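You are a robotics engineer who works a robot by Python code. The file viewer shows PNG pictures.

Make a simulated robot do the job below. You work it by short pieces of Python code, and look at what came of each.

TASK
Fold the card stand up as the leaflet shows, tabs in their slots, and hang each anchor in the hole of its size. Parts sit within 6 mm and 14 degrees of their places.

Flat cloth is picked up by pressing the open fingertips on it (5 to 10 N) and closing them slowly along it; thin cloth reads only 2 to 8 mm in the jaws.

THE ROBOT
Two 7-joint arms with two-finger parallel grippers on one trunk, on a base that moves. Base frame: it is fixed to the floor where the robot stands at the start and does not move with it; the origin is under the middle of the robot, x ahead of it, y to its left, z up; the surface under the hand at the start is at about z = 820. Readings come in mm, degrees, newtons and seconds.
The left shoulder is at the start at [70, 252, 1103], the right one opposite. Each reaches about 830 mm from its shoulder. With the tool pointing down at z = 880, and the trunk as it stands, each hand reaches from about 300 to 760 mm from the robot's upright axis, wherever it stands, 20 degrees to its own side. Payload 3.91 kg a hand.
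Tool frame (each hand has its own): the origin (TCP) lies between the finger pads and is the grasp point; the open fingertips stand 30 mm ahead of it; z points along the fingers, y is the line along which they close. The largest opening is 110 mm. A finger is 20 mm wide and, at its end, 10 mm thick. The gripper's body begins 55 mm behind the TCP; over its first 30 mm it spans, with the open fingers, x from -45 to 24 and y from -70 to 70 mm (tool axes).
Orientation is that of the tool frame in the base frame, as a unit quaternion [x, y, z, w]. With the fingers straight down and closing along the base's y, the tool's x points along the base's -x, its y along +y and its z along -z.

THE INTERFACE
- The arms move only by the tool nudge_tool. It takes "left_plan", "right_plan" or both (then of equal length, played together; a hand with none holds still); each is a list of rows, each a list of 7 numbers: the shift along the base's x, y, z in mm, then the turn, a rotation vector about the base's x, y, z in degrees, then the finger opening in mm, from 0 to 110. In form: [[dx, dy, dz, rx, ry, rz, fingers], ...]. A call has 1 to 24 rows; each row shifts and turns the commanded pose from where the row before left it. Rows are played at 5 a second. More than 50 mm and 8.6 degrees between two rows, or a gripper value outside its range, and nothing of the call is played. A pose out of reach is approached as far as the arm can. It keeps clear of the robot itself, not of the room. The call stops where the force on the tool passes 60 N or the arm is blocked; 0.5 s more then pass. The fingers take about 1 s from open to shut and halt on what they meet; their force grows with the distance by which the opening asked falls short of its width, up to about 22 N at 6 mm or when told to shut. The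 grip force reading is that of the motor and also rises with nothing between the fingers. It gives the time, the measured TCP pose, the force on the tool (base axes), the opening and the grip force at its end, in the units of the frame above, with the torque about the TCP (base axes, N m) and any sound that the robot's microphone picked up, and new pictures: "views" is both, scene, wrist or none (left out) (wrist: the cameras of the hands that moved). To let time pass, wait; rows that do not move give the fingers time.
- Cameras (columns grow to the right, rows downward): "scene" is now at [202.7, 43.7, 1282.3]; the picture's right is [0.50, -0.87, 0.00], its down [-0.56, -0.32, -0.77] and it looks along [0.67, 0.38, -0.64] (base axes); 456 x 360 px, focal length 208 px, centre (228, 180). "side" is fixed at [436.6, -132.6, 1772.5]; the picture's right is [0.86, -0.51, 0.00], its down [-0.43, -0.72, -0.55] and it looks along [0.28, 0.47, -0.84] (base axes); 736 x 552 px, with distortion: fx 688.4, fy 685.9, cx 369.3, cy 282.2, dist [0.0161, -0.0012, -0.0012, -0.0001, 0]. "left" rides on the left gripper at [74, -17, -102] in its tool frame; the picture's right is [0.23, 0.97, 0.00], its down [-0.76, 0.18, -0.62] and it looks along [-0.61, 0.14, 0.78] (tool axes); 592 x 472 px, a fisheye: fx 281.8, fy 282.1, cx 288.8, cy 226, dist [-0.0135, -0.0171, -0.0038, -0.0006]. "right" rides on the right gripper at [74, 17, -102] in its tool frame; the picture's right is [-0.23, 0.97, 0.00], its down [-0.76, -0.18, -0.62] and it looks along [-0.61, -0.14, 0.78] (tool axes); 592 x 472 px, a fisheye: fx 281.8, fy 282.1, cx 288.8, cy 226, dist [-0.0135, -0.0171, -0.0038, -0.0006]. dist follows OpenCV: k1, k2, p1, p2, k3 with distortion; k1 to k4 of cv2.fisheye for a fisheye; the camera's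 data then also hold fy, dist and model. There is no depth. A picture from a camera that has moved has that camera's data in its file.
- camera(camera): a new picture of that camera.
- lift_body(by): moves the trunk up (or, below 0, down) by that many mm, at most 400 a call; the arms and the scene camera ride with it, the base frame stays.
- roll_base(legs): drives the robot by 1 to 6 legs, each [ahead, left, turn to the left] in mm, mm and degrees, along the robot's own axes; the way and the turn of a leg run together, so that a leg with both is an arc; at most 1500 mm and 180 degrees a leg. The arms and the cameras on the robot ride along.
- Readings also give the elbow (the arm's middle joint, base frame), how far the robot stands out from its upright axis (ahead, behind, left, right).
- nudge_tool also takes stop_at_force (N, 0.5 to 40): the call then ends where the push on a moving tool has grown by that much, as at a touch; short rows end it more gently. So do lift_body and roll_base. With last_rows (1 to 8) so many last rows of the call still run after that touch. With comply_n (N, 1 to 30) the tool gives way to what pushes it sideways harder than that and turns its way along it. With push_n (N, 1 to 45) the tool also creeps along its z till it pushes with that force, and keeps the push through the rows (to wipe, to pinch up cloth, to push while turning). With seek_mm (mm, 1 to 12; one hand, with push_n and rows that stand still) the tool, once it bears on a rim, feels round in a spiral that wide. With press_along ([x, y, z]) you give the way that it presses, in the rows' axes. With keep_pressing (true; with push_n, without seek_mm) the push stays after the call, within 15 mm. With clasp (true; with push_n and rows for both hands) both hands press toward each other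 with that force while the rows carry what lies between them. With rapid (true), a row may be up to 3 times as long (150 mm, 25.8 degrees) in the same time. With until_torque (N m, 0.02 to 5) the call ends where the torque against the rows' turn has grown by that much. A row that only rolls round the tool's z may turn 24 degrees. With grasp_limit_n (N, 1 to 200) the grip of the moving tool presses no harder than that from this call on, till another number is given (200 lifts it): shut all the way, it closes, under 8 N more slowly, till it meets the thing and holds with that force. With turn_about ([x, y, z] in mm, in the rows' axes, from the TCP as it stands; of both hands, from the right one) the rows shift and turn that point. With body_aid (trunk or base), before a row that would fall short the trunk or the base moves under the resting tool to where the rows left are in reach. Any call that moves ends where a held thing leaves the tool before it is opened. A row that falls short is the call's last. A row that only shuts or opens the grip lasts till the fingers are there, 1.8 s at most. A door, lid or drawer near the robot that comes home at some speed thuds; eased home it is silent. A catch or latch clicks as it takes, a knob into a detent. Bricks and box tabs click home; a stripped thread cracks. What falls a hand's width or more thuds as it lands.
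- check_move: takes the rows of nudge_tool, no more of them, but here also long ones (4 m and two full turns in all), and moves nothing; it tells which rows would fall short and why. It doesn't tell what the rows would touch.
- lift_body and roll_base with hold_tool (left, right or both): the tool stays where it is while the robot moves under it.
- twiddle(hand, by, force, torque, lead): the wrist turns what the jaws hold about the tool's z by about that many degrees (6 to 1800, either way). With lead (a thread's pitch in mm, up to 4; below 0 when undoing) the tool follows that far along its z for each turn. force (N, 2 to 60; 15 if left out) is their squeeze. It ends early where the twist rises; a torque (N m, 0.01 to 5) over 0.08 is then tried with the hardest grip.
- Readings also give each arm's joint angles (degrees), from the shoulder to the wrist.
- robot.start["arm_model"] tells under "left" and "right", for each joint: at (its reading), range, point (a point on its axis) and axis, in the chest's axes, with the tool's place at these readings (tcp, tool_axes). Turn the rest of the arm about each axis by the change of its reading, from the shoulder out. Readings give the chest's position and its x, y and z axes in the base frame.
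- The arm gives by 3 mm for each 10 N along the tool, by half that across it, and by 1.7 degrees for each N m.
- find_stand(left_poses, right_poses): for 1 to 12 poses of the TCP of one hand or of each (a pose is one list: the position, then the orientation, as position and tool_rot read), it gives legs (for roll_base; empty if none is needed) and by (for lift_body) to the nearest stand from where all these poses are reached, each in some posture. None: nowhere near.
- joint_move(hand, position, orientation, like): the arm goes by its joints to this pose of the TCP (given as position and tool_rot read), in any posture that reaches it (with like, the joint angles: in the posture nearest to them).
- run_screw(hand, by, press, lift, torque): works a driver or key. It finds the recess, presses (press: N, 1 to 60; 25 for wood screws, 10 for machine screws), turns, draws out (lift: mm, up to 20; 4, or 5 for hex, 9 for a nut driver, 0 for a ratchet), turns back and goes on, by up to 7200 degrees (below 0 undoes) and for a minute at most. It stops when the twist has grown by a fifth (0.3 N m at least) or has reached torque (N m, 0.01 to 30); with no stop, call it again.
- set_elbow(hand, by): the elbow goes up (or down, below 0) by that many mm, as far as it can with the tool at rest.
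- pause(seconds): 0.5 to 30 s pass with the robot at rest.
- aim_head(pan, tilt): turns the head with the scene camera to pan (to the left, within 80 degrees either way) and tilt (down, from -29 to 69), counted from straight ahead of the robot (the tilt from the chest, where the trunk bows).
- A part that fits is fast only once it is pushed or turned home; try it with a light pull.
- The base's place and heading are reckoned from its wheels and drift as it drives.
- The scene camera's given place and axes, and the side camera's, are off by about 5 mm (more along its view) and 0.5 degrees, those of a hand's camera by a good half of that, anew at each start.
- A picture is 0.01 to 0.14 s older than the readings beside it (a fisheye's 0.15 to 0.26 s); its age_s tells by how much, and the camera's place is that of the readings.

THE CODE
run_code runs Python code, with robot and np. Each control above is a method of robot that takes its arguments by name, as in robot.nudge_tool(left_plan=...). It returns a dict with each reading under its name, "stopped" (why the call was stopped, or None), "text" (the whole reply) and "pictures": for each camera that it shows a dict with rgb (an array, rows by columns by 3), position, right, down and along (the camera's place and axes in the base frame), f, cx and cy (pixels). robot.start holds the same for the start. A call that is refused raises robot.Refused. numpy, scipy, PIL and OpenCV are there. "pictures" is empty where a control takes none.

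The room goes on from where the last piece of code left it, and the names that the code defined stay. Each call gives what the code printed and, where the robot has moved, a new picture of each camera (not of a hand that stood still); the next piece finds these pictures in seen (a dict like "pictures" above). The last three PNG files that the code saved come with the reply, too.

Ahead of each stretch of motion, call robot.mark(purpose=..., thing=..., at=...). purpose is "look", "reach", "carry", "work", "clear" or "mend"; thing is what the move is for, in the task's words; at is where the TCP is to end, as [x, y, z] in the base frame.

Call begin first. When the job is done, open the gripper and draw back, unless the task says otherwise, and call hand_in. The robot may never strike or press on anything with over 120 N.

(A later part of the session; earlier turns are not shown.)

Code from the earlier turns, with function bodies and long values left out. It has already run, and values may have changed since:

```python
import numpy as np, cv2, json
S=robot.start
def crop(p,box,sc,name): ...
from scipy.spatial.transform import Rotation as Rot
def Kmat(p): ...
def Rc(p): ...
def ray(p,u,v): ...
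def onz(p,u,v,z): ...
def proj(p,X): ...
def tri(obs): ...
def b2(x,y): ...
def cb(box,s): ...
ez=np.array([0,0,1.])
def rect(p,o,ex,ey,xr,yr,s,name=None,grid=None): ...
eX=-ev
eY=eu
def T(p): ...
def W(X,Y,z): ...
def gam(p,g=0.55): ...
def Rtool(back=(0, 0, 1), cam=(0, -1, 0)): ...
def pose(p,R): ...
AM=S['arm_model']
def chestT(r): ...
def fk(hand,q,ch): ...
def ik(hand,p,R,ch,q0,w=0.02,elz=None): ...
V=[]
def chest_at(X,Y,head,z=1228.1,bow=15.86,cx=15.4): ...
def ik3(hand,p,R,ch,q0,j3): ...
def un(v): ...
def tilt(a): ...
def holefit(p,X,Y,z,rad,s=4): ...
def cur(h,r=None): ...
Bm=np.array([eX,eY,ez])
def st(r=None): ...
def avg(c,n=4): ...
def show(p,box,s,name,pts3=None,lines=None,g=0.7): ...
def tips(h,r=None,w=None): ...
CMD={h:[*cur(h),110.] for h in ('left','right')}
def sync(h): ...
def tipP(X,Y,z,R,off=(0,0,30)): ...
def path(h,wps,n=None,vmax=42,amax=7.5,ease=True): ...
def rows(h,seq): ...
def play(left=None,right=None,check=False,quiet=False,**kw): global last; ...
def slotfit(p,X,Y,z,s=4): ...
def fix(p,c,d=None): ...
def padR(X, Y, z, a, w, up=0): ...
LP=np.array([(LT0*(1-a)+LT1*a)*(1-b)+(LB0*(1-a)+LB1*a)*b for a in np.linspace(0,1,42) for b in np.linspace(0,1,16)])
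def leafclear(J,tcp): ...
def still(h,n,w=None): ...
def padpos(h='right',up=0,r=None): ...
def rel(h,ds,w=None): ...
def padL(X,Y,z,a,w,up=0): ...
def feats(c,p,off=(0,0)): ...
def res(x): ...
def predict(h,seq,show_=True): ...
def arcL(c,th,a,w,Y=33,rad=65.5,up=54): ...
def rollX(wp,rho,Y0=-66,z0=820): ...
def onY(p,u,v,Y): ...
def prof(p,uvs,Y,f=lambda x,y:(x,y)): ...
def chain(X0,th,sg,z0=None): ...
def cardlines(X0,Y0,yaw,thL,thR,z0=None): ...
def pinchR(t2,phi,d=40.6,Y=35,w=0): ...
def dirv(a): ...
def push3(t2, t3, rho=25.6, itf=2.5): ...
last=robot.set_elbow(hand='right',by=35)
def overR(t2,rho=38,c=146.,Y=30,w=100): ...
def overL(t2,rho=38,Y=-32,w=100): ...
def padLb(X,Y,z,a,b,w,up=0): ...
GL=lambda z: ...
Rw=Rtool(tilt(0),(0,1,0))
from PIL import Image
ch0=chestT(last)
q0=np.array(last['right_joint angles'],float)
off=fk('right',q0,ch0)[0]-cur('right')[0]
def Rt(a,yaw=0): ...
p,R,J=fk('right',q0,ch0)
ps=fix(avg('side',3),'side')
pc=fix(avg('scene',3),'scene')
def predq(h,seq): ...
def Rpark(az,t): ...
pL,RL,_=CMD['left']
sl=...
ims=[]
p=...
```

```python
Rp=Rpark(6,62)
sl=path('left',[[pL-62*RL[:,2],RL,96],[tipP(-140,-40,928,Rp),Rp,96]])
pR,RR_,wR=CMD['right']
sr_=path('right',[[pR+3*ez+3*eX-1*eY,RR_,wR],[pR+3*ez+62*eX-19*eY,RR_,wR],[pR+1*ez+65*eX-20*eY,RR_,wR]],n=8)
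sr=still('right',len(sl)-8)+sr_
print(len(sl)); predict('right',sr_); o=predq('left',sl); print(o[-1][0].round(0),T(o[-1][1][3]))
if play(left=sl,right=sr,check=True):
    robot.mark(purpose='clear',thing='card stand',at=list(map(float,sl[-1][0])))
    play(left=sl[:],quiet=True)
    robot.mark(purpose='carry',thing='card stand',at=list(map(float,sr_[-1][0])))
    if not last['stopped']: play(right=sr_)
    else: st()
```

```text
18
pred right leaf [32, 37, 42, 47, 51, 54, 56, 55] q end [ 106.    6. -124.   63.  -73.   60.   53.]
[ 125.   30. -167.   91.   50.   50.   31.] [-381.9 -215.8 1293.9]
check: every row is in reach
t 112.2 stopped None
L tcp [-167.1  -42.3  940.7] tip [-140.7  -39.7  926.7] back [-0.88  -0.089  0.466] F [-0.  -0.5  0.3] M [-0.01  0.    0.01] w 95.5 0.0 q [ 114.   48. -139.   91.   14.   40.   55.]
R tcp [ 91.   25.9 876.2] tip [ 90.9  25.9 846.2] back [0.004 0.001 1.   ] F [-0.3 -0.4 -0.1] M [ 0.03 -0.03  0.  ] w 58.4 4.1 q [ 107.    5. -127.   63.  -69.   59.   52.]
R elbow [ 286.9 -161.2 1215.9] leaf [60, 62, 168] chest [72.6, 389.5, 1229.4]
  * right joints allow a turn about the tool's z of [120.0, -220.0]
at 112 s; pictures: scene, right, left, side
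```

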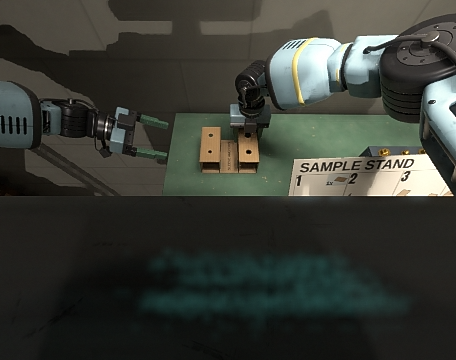

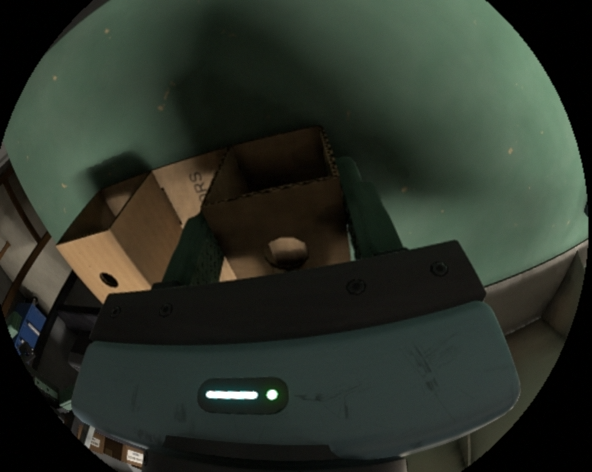

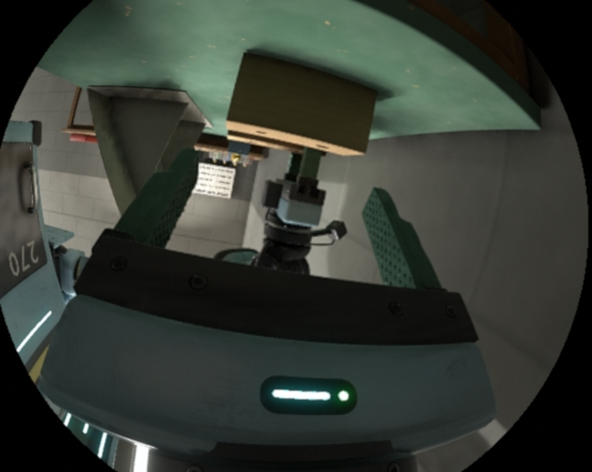

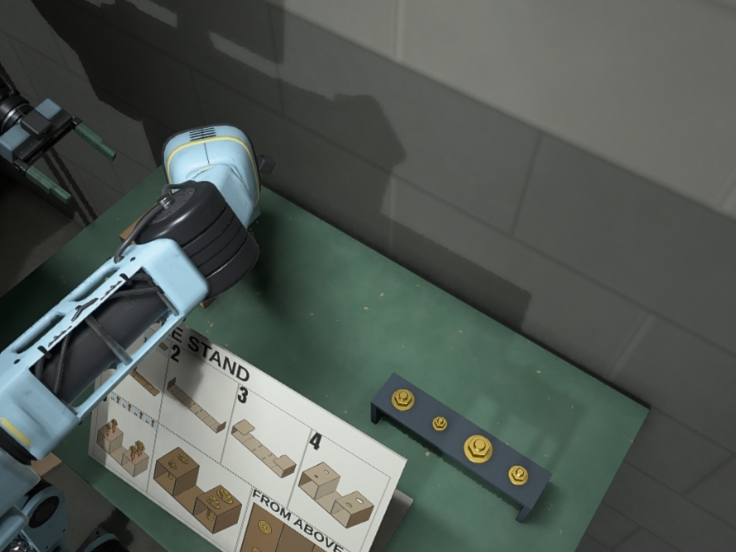

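```python
G=[{c:avg(c,3) for c in ('scene','left','right','side')}]
p0=CMD['right'][0]
sr=still('right',2,76)+[[p0+d*ez,Rw,76] for d in (10,30,48,54)]
robot.mark(purpose='clear',thing='card stand',at=list(map(float,sr[-1][0])))
play(right=sr,quiet=True)
robot.mark(purpose='reach',thing='anchor',at=list(map(float,sr[-1][0]+36*ez)))
last=robot.lift_body(by=36); sync('right'); sync('left'); st(); print(last['chest axes'],last['trunk travel left (down, up)'])
G.append({c:avg(c,4) for c in ('scene','left','right','side')})
```

```text
t 115.1 stopped None
L tcp [-167.4  -42.7  976.7] tip [-141.   -40.   962.7] back [-0.88  -0.091  0.467] F [-0.3 -0.1  0.6] M [-0.03  0.03  0.02] w 95.5 0.1 q [  91.   50. -115.   84.  -11.   44.   74.]
R tcp [ 91.9  24.7 966.6] tip [ 91.7  24.7 936.6] back [0.006 0.001 1.   ] F [1.  0.5 0.1] M [0.02 0.   0.01] w 75.6 0.1 q [  96.    7. -110.   57.  -79.   72.   49.]
R elbow [ 296.4 -188.7 1242.6] leaf [86, 84, 168] chest [47.4, 378.3, 1261.3]
[[0.9077, 0.4005, -0.1256], [-0.4037, 0.9149, -0.0001], [0.1149, 0.0508, 0.9921]] [-513.0, 1.0]
at 115 s; pictures: scene, right, left, side
```

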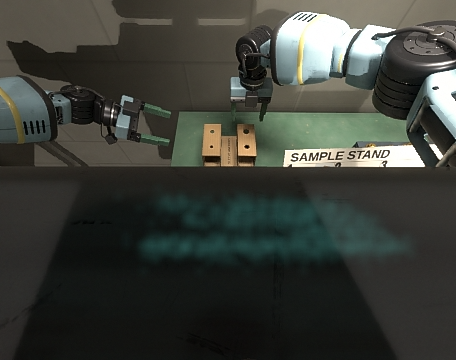

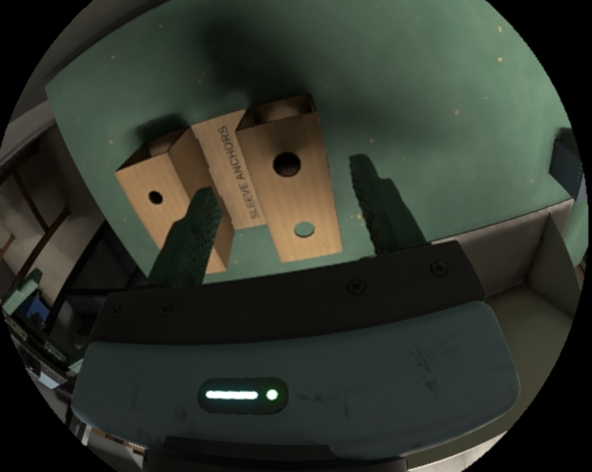

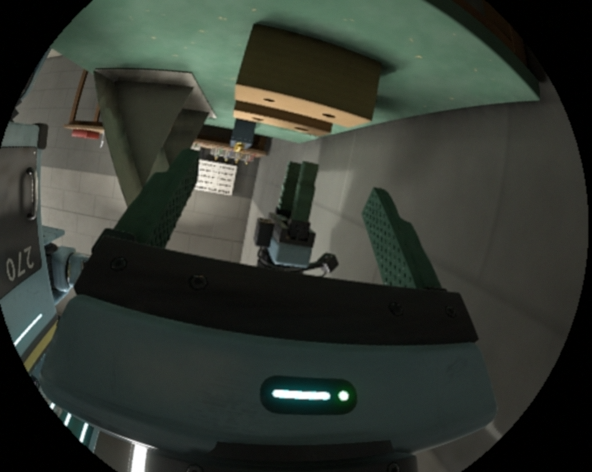

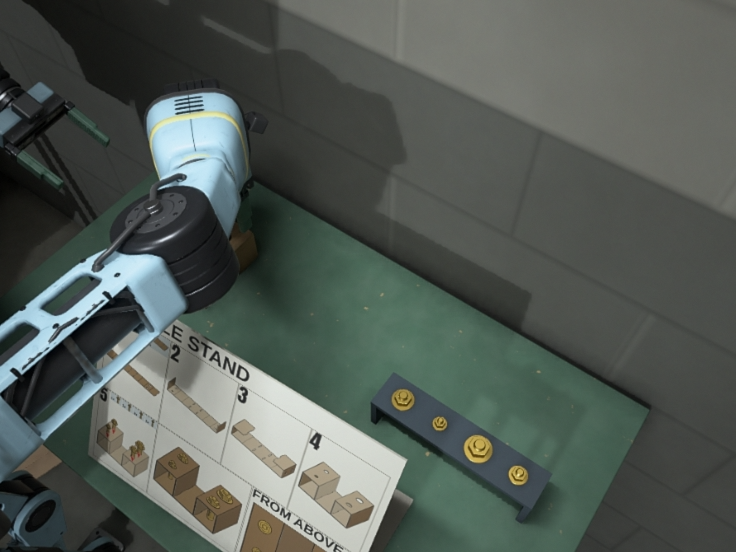

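```python
g=G[-1]; pr=fix(g['right'],'right'); pl=fix(g['left'],'left'); pc=fix(g['scene'],'scene')
rect(gam(pr,.7),W(0,0,886.8),eX,-eY,(-65,135),(-65,100),5,'/tmp/a.png',10)
show(pl,(80,10,400,280),3.5,'/tmp/b.png',pts3=[W(35+sx*56.5,-18+sy*31,886.8) for sx in (-1,1) for sy in (-1,1)],lines=[[W(148,-206,1088),W(563,-181,1088)]])
ch=chestT(last); q0=np.array(last['right_joint angles'],float); off=fk('right',q0,ch)[0]-cur('right')[0]; print(Bm@off, 'shoulder',T(fk('right',q0,ch)[2][1]))
for j3 in (-100,-110,-124,-135):
    o=[]
    for X in (483,542.5,602.5,662.5):
        p=tipP(X,-58,894,Rw)+off; q,e,J=ik3('right',p,Rw,ch,q0,j3); o.append((leafclear(J,p)[1],int(J[3][2])))
    print(j3,o)
for z in (890,950):
    p=tipP(-21.5,13,z,Rw)+off; q,e,J=ik3('right',p,Rw,ch,q0,-115); print(z,q.round(0),e,leafclear(J,p))
    print(robot.check_move(right_plan=rows('right',[[p-off,Rw,70]]))['text'])
```

```text
[-0.2  1.6 -1.1] shoulder [ 286.1 -522.3 1258.8]
-100 [(0, 1218), (-1, 1219), (3, 1217), (17, 1209)]
-110 [(6, 1234), (4, 1233), (7, 1229), (20, 1219)]
-124 [(15, 1258), (12, 1254), (13, 1247), (24, 1232)]
-135 [(23, 1278), (18, 1271), (18, 1261), (27, 1242)]
890 [  88.  -17. -115.   27.  -74.   72.   43.] 0.0008006421219692267 [40, 38, 208]
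every row is in reach
950 [  96.  -13. -115.   38.  -70.   75.   48.] 0.00031924083181408114 [85, 83, 208]
every row is in reach
at 115 s; pictures: scene, side, a.png, b.png
```

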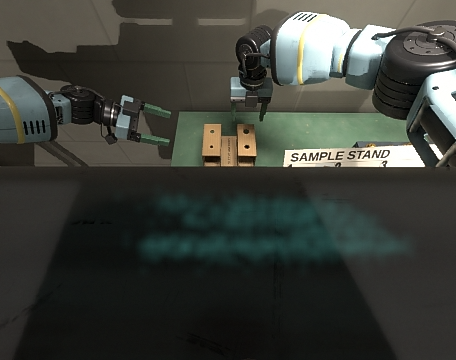

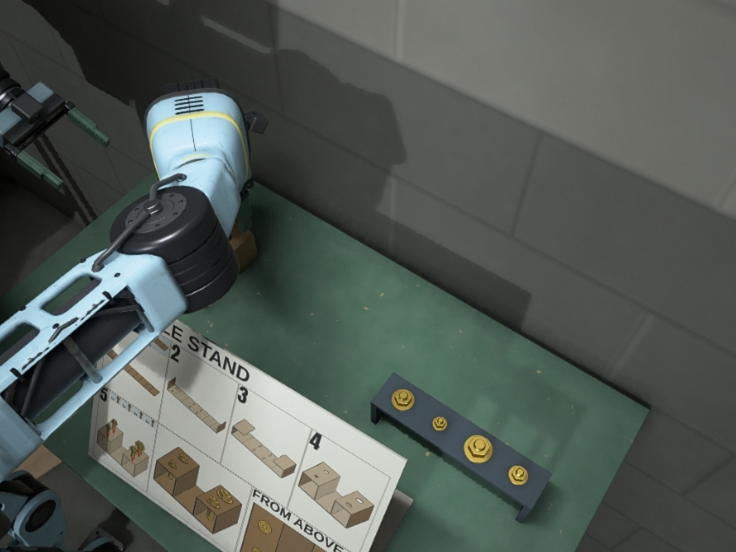

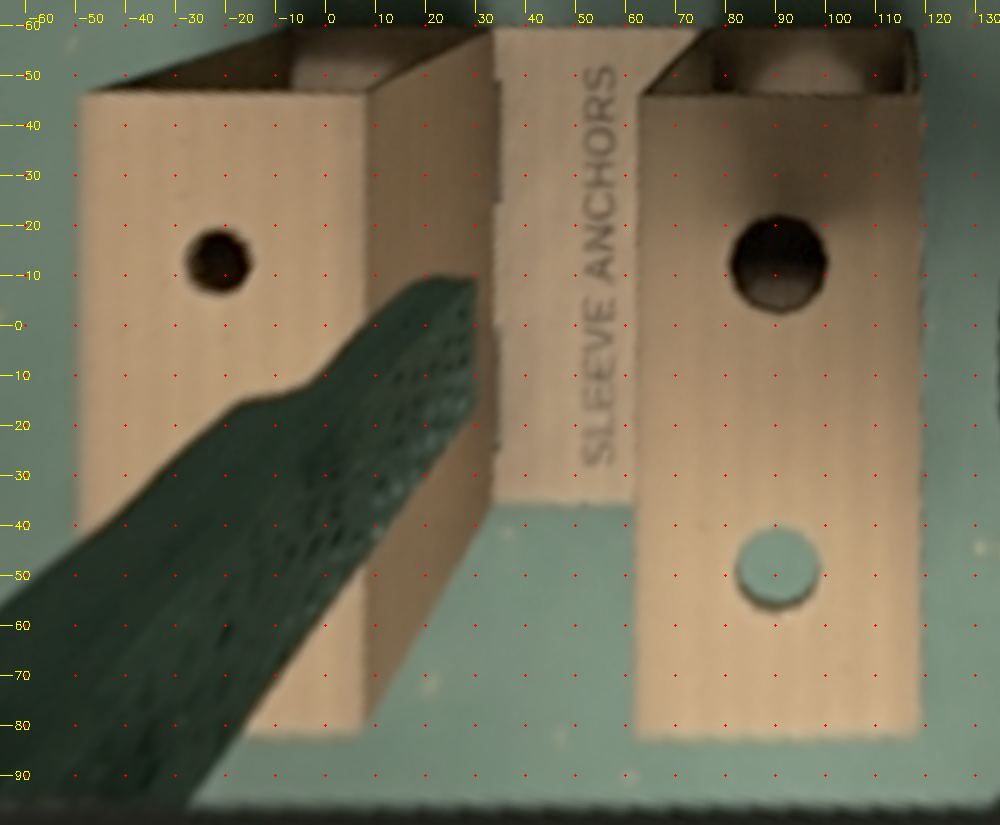

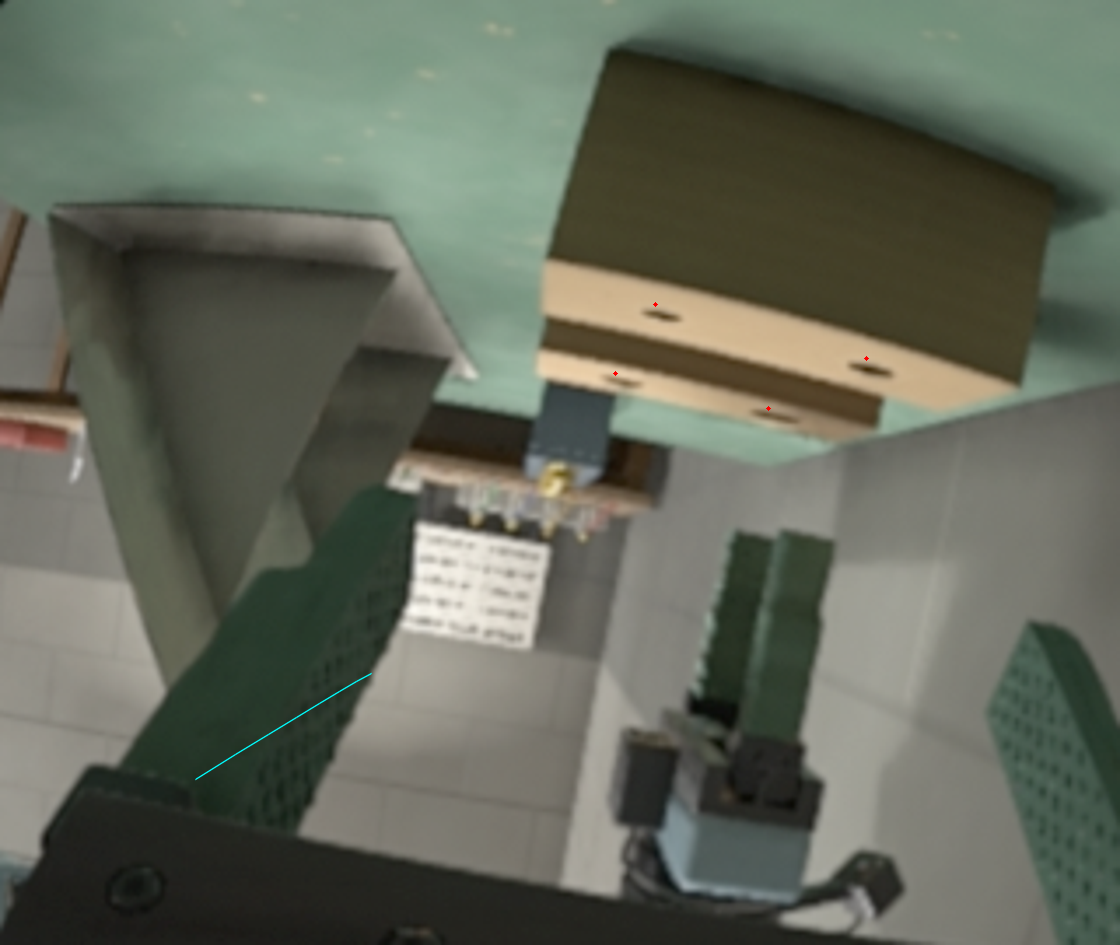

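```python
HOLE={'RF':(90.7,12.3),'RN':(90.4,-48.7),'LF':(-21.2,12.5),'LN':(-21.5,-48.5)}
def P_(X,Y,z,w,R=None):
    R=Rw if R is None else R
    return [tipP(X,Y,z,R),R,w]
sr=path('right',[P_(290,-20,962,58),P_(483,-57,945,42)])
c=predict('right',sr)
if c>25 and play(right=sr,check=True):
    robot.mark(purpose='reach',thing='anchor (second largest)',at=list(map(float,sr[-1][0])))
    play(right=sr,left=still('left',len(sr),110))
    G.append({c:avg(c,4) for c in ('scene','left','right','side')})
```

```text
pred right leaf [89, 98, 100, 97, 94, 89, 84, 78, 72, 65, 58, 51, 48] q end [ 104.   61. -117.   84.  -84.   70.   22.]
check: every row is in reach
t 118.3 stopped None
L tcp [-166.3  -43.5  976.5] tip [-139.9  -40.7  962.5] back [-0.879 -0.091  0.467] F [ 0.5  0.1 -0.3] M [ 0.02 -0.02  0.01] w 109.8 0.1 q [  91.   50. -115.   84.  -11.   43.   74.]
R tcp [482.  -55.8 974.9] tip [482.1 -55.8 944.9] back [-0.002 -0.002  1.   ] F [-0.5 -0.1  0.5] M [-0.03 -0.04  0.02] w 42.4 0.1 q [ 104.   61. -116.   84.  -85.   70.   22.]
R elbow [ 562.7 -335.4 1266.8] leaf [168, 47, 59] chest [46.5, 377.4, 1261.7]
  * left joints allow a turn about the tool's z of [280.0, -120.0]
  * right joints allow a turn about the tool's z of [150.0, -190.0]
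at 118 s; pictures: scene, right, left, side
```

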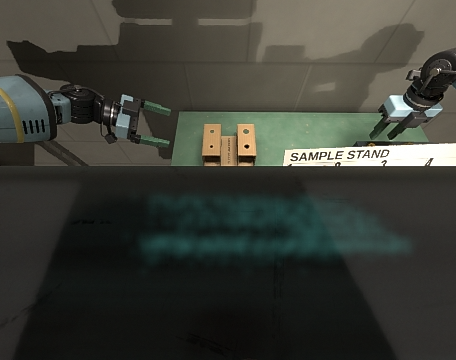

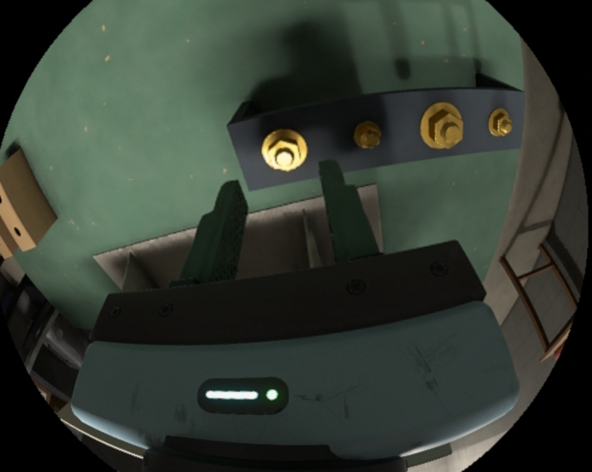

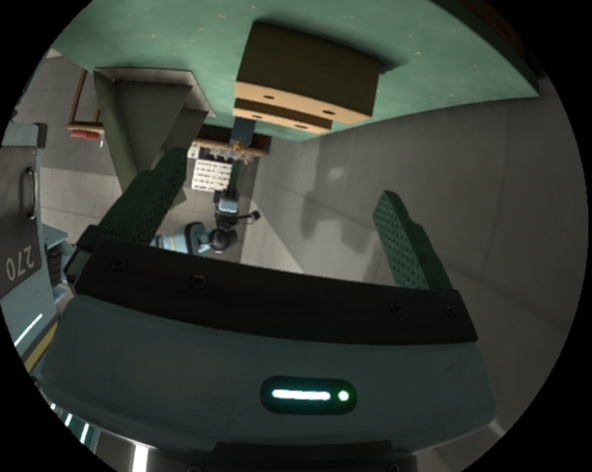

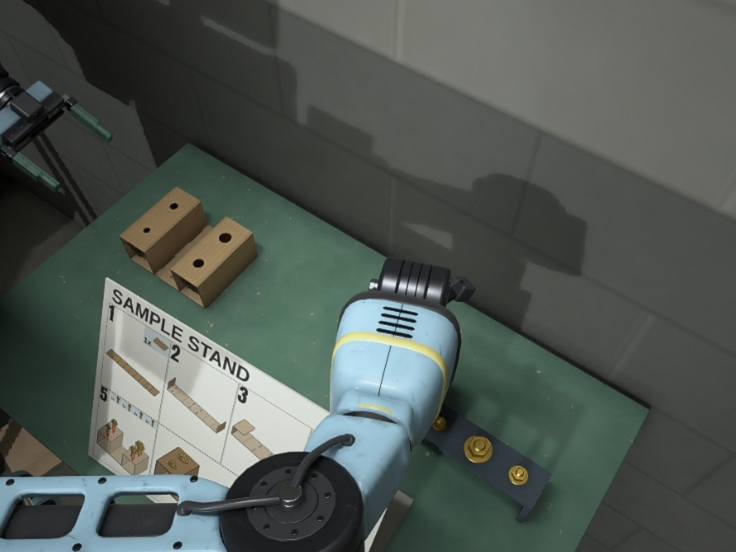

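```python
g=G[-1]; pr=fix(g['right'],'right'); pl=fix(g['left'],'left'); ps=fix(G[1]['side'],'side')
rect(gam(pr,.8),W(0,0,891),eX,-eY,(435,715),(10,110),5,'/tmp/a.png',10)
rect(gam(ps,.8),W(0,0,891),eX,-eY,(435,715),(10,110),5,'/tmp/a2.png',10)
Image.fromarray(np.vstack([np.array(Image.open(f)) for f in ('/tmp/a.png','/tmp/a2.png')])).save('/tmp/a3.png')
p,R,J=fk('right',last['right_joint angles'],chestT(last))
show(pl,(130,120,290,275),7,'/tmp/b.png',pts3=[J[3]+(J[5]-J[3])*t for t in np.linspace(0,1,11)]+[cur('right')[0]-30*ez],lines=[[W(148,-206,1088),W(563,-181,1088)]])
Image.open('/tmp/b.png').rotate(180).save('/tmp/b.png')
show(pr,(215,80,535,215),4.5,'/tmp/c.png',g=.8)
```

```text
at 118 s; pictures: a3.png, b.png, c.png
```

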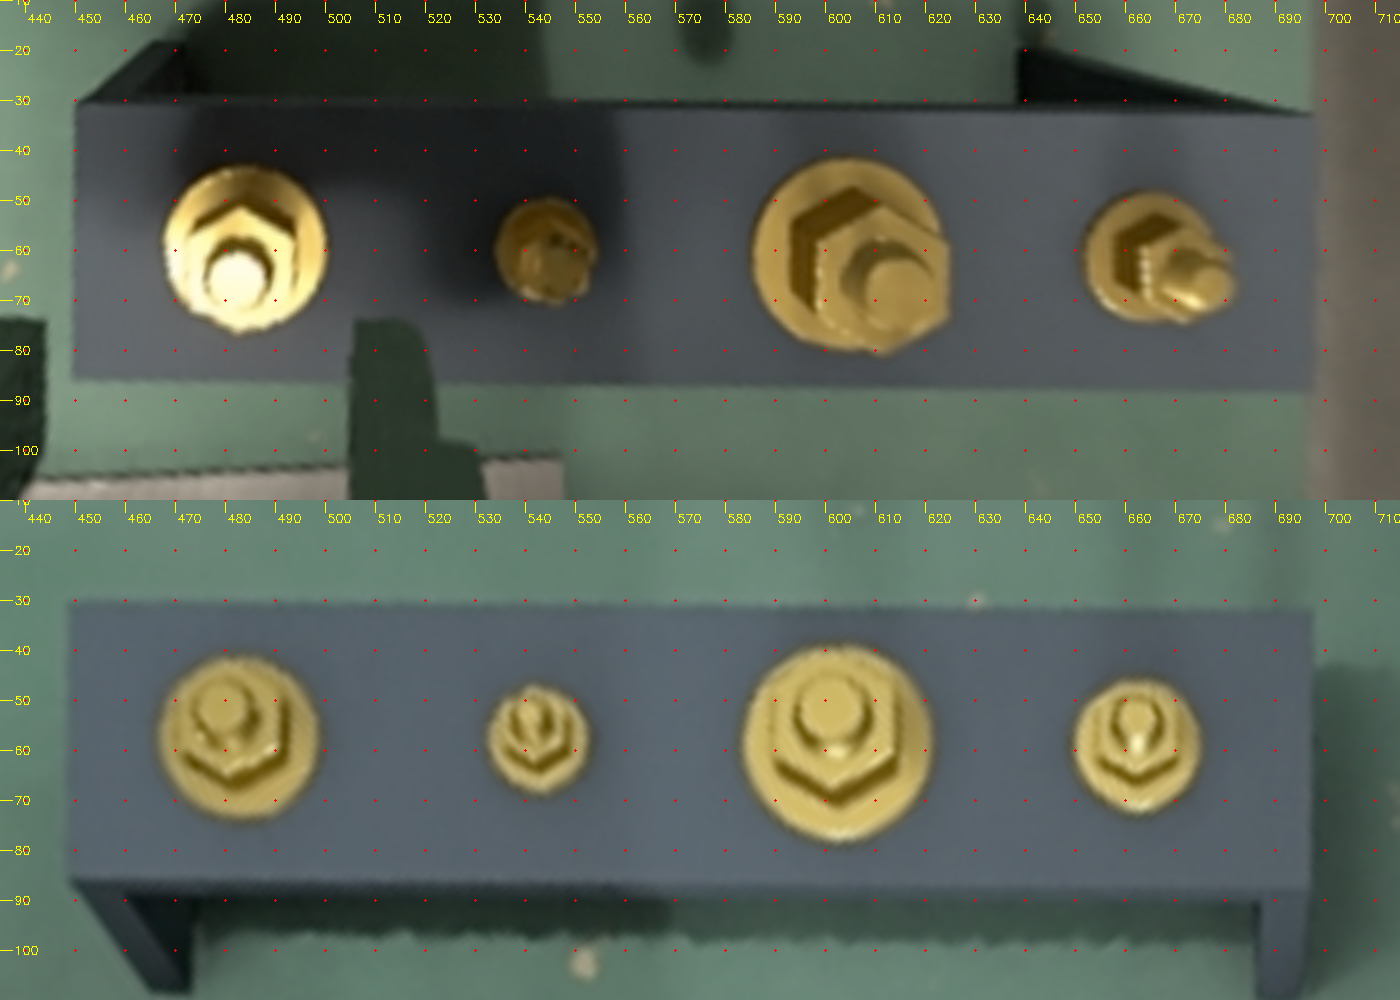

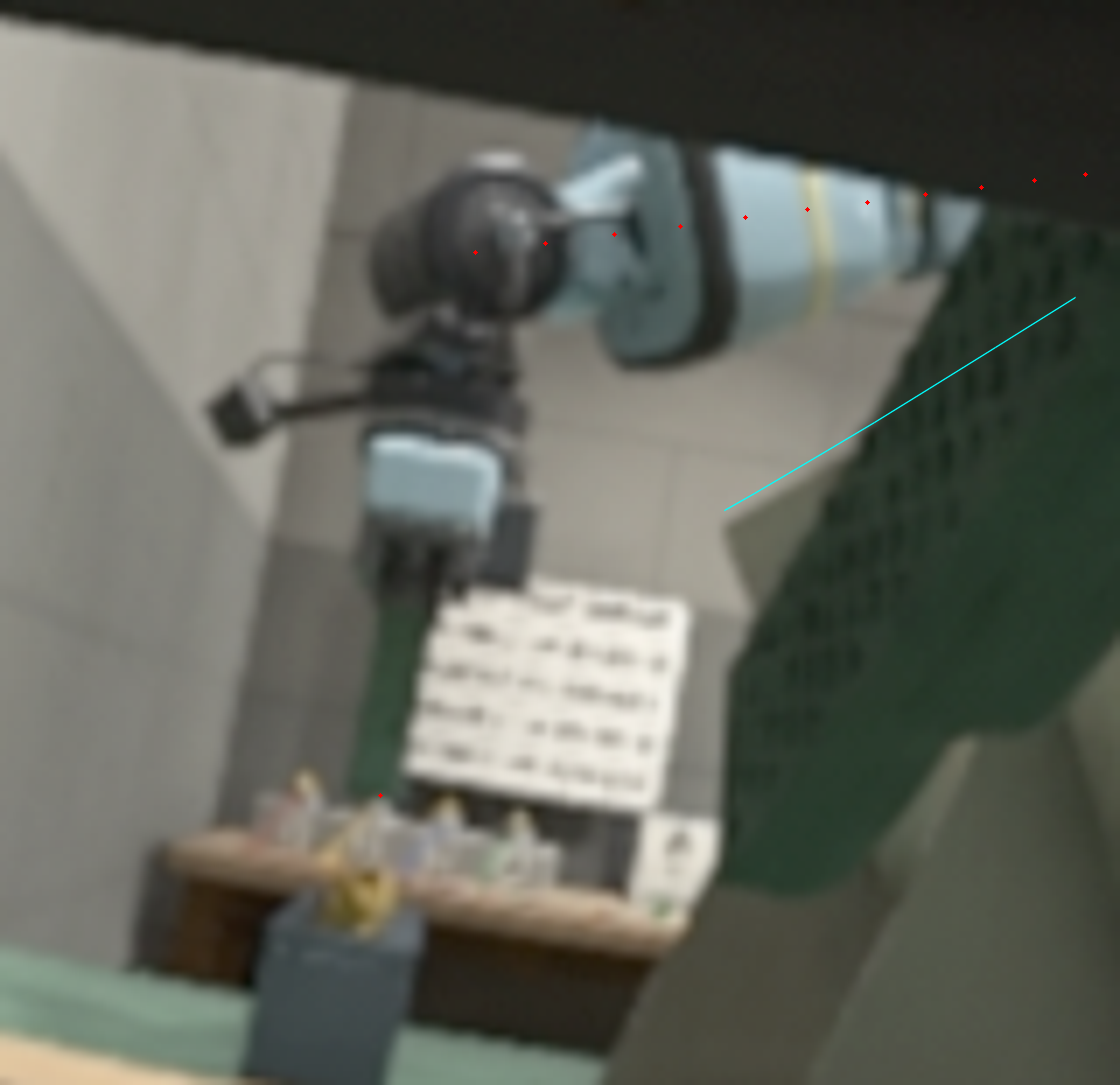

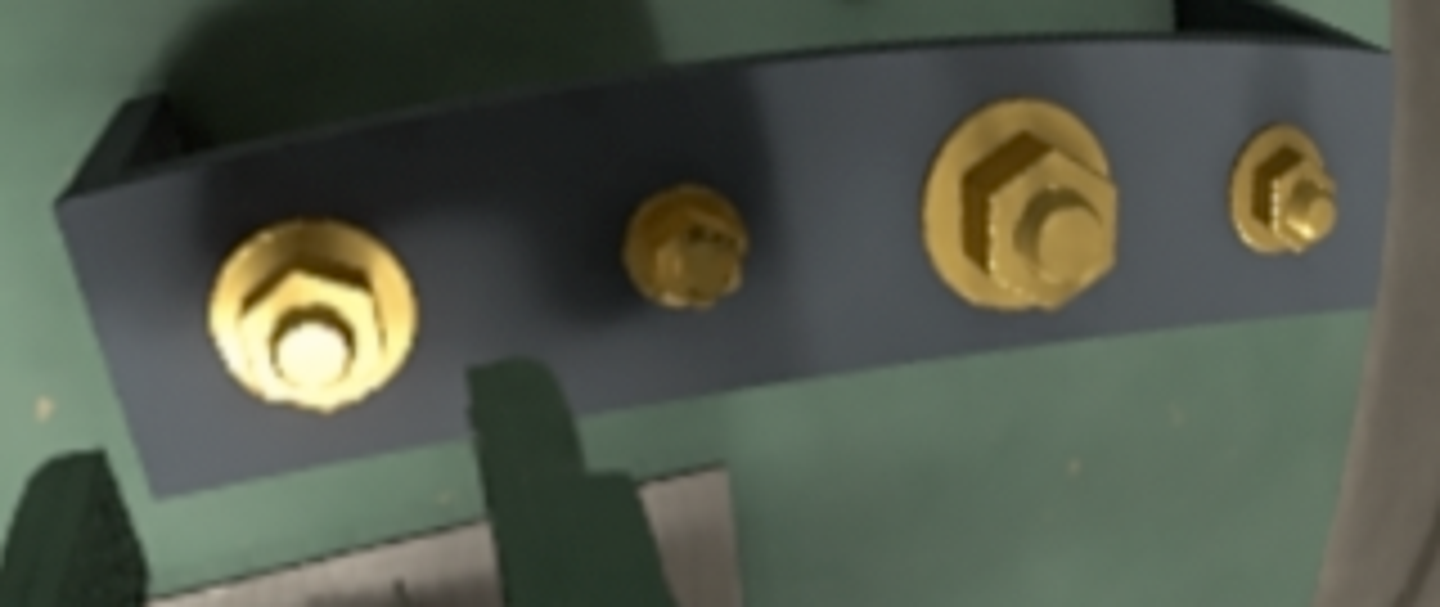

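```python
ANC={'RN':(484,-58.5),'LN':(543.6,-59),'RF':(603.3,-59.7),'LF':(663.2,-60.4)}
sr=path('right',[P_(484.4,-59,925,36),P_(484.4,-59,895.5,33)],n=6)
predict('right',sr)
robot.mark(purpose='reach',thing='anchor (second largest)',at=list(map(float,sr[-1][0])))
play(right=sr)
def snap():
    global pr,pl
    g={c:avg(c,4) for c in ('scene','left','right','side')}; g['tool']=cur('right'); G.append(g); pr=fix(g['right'],'right'); pl=fix(g['left'],'left')
snap()
def circ(X,Y,z,r): return [W(X+r*np.cos(a),Y+r*np.sin(a),z) for a in np.linspace(0,2*np.pi,25)]
show(pr,(200,130,380,280),6,'/tmp/c.png',lines=[circ(484,-58.5,893,16)],g=.8)
show(pl,(130,120,290,275),6,'/tmp/b.png'); Image.open('/tmp/b.png').rotate(180).save('/tmp/b.png')
rect(gam(pr,.8),W(0,0,891),eX,-eY,(435,715),(10,110),5,'/tmp/a.png',10)
```

```text
pred right leaf [43, 36, 28, 20, 14, 10] q end [  98.   59. -118.   81.  -85.   64.   21.]
t 119.8 stopped None
L tcp [-166.3  -43.5  976.8] tip [-139.9  -40.7  962.8] back [-0.879 -0.091  0.468] F [0.1 0.6 0.2] M [ 0.03 -0.03 -0.01] w 109.8 0.1 q [  91.   50. -115.   84.  -11.   43.   74.]
R tcp [483. -59. 925.] tip [483.1 -58.9 895. ] back [-0.004 -0.001  1.   ] F [ 0.1 -0.4  0.3] M [ 0.02 -0.02 -0.03] w 35.0 0.1 q [  98.   59. -117.   81.  -86.   64.   22.]
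R elbow [ 556.8 -327.1 1247.2] leaf [147, 11, 57] chest [46.5, 377.3, 1261.7]
  * right joints allow a turn about the tool's z of [150.0, -190.0]
at 120 s; pictures: scene, right, side, c.png, b.png, a.png
```

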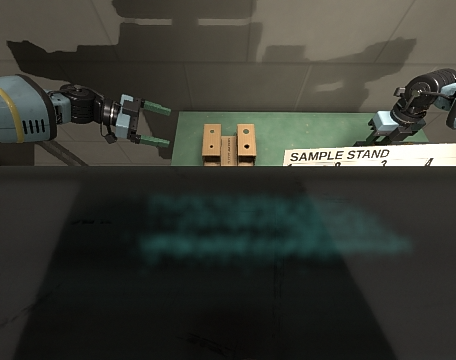

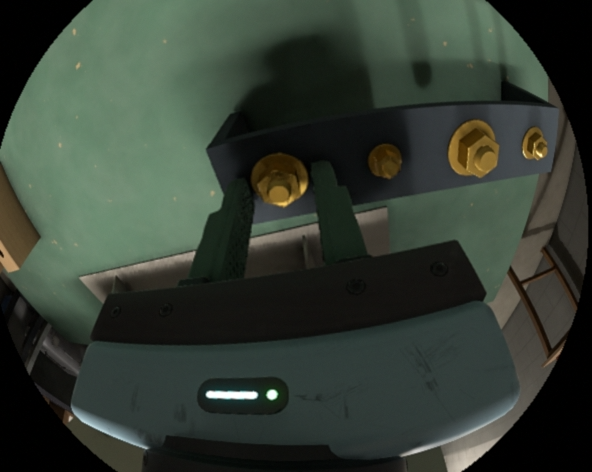

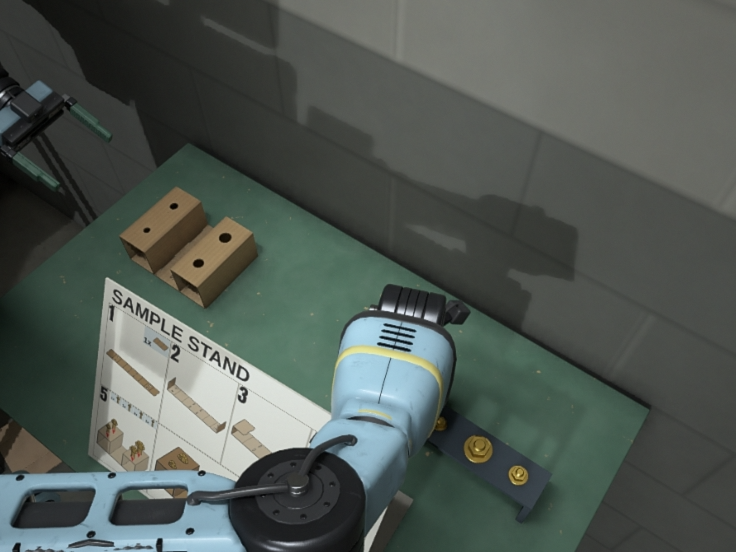

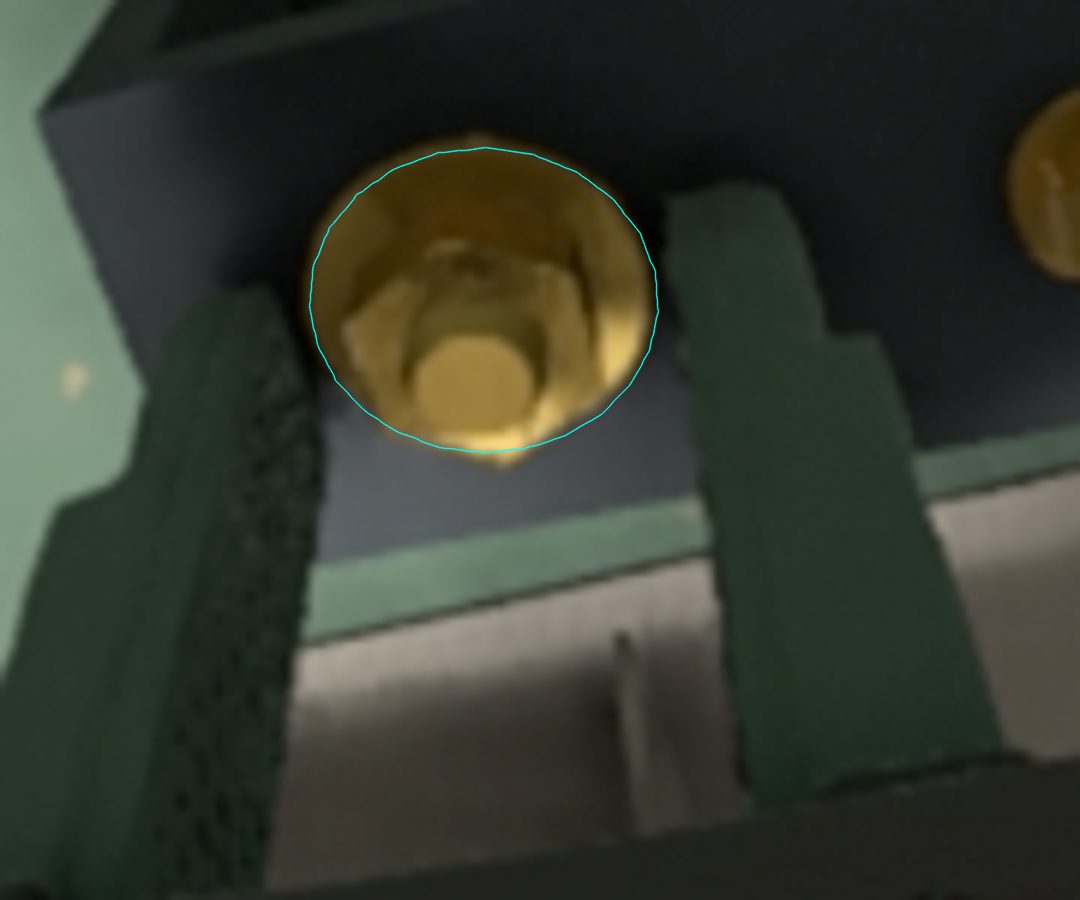

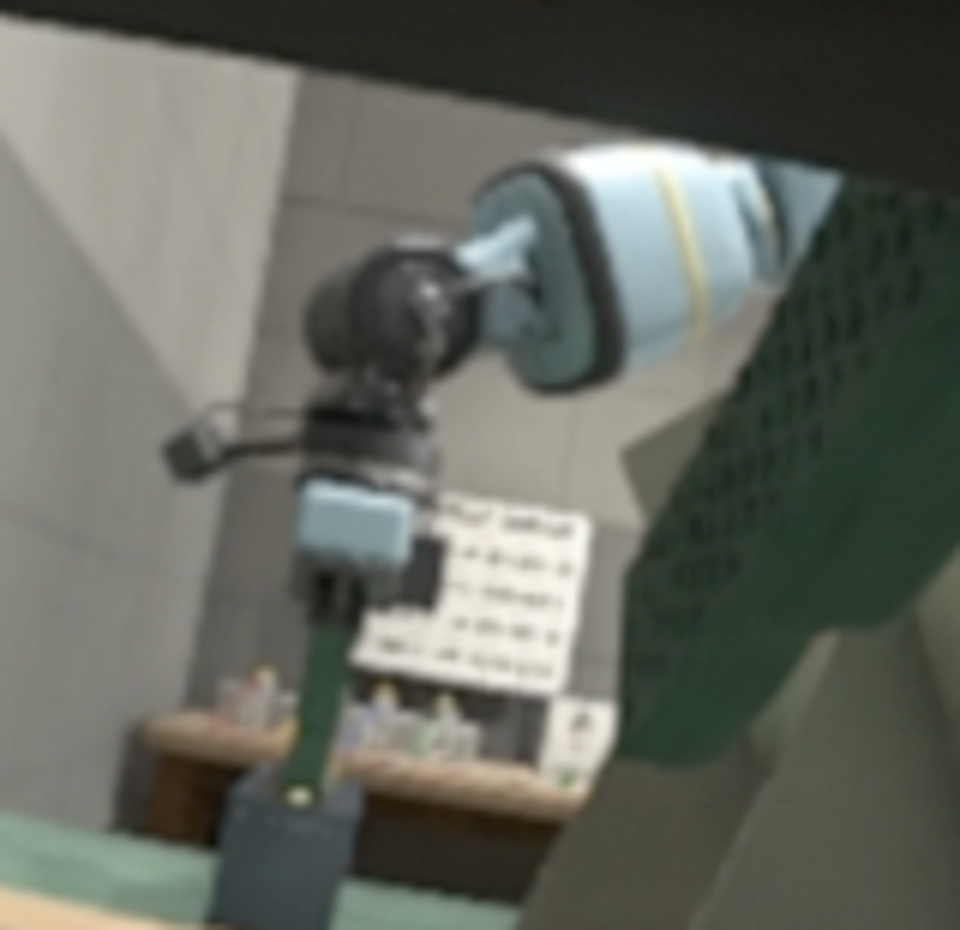

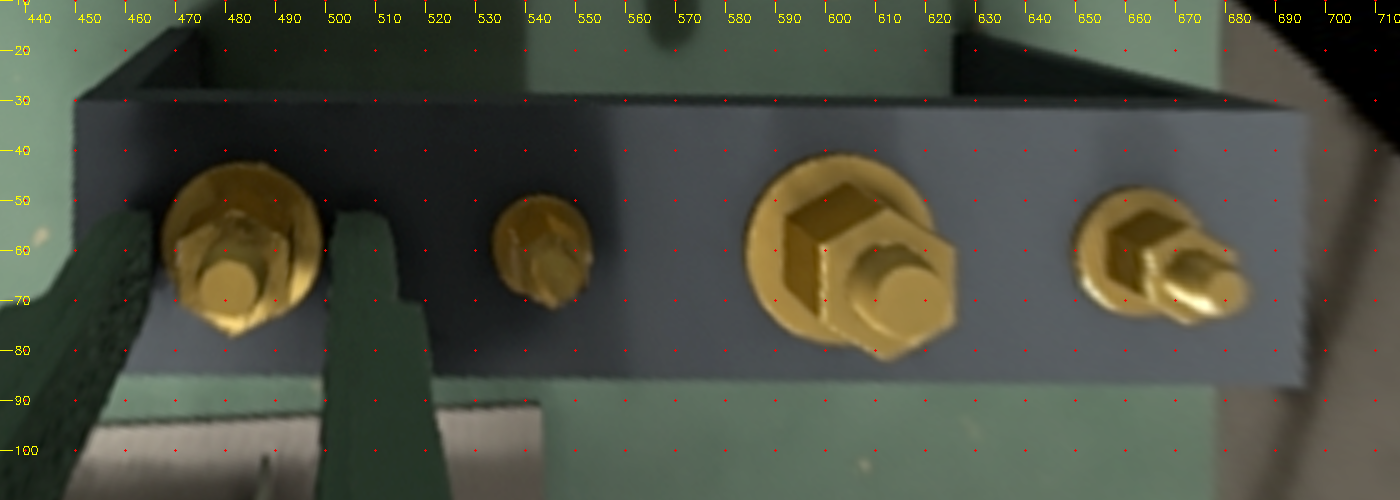

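```python
def griplift(name,dz=0,d=(0,0)):
    global GR
    p0=CMD['right'][0]+dz*ez+d[0]*eX+d[1]*eY
    sr=([[p0,Rw,CMD['right'][2]]] if (dz or any(d)) else [])+[[p0,Rw,0]]
    play(right=sr); snap(); GR=G[-1]
    return last['right_grip_width']
def carry(name,X,Y,z,up=76):
    p0=CMD['right'][0]; t=T(p0)
    sr=[[p0+d*ez,Rw,0] for d in (5,18,38,up-16,up)]
    sv=list(CMD['right']); CMD['right']=list(sr[-1])
    sr+=path('right',[P_(t[0]-40,t[1]+2,t[2]-30+up+5,0),P_((X+t[0])/2,(Y+t[1])/2+8,t[2]-30+up+5,0),P_(X,Y,z,0)],vmax=46); CMD['right']=sv
    c=predict('right',sr); print(len(sr))
    robot.mark(purpose='carry',thing=name,at=list(map(float,tipP(X,Y,891,Rw))))
    play(right=sr); snap()
w=griplift('anchor (second largest)',-0.8)
if 16<w<23: carry('anchor (second largest)',*HOLE['RN'],962)
show(pr,(200,70,380,230),6,'/tmp/c.png',g=.8)
show(pl,(200,70,340,200),7,'/tmp/b.png'); Image.open('/tmp/b.png').rotate(180).save('/tmp/b.png')
```

```text
t 120.5 stopped None
L tcp [-166.4  -43.4  976.7] tip [-140.   -40.7  962.7] back [-0.879 -0.091  0.467] F [-0.8 -0.5 -0.6] M [-0.   -0.01  0.01] w 109.8 0.0 q [  91.   50. -115.   84.  -11.   43.   74.]
R tcp [482.9 -58.9 925.1] tip [483.  -58.9 895.1] back [-0.002 -0.002  1.   ] F [-1.  -0.1 -0.3] M [0.05 0.01 0.01] w 20.0 21.9 q [  98.   59. -117.   81.  -86.   64.   22.]
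R elbow [ 556.8 -327.1 1247.2] leaf [147, 11, 57] chest [46.5, 377.3, 1261.7]
  * right joints allow a turn about the tool's z of [150.0, -190.0]
pred right leaf [15, 24, 38, 54, 57, 59, 62, 68, 73, 79, 82, 84, 86, 88, 90, 93, 93] q end [ 101.   16. -110.   83.  -84.   72.   66.]
17
t 124.3 stopped None
L tcp [-166.1  -43.3  976.9] tip [-139.8  -40.6  962.9] back [-0.879 -0.091  0.467] F [ 0.   0.1 -0.1] M [0.01 0.02 0.01] w 109.8 0.1 q [  91.   50. -115.   84.  -11.   43.   74.]
R tcp [ 88.9 -48.8 993. ] tip [ 88.9 -48.8 963. ] back [ 0.002 -0.     1.   ] F [ 0.  -1.  -0.8] M [-0.01 -0.01  0.03] w 20.1 22.0 q [ 102.   15. -110.   83.  -83.   72.   66.]
R elbow [ 345.  -194.1 1273.8] leaf [117, 94, 99] chest [46.9, 378.7, 1262.3]
  * right joints allow a turn about the tool's z of [110.0, -230.0]
at 124 s; pictures: scene, right, side, c.png, b.png
```

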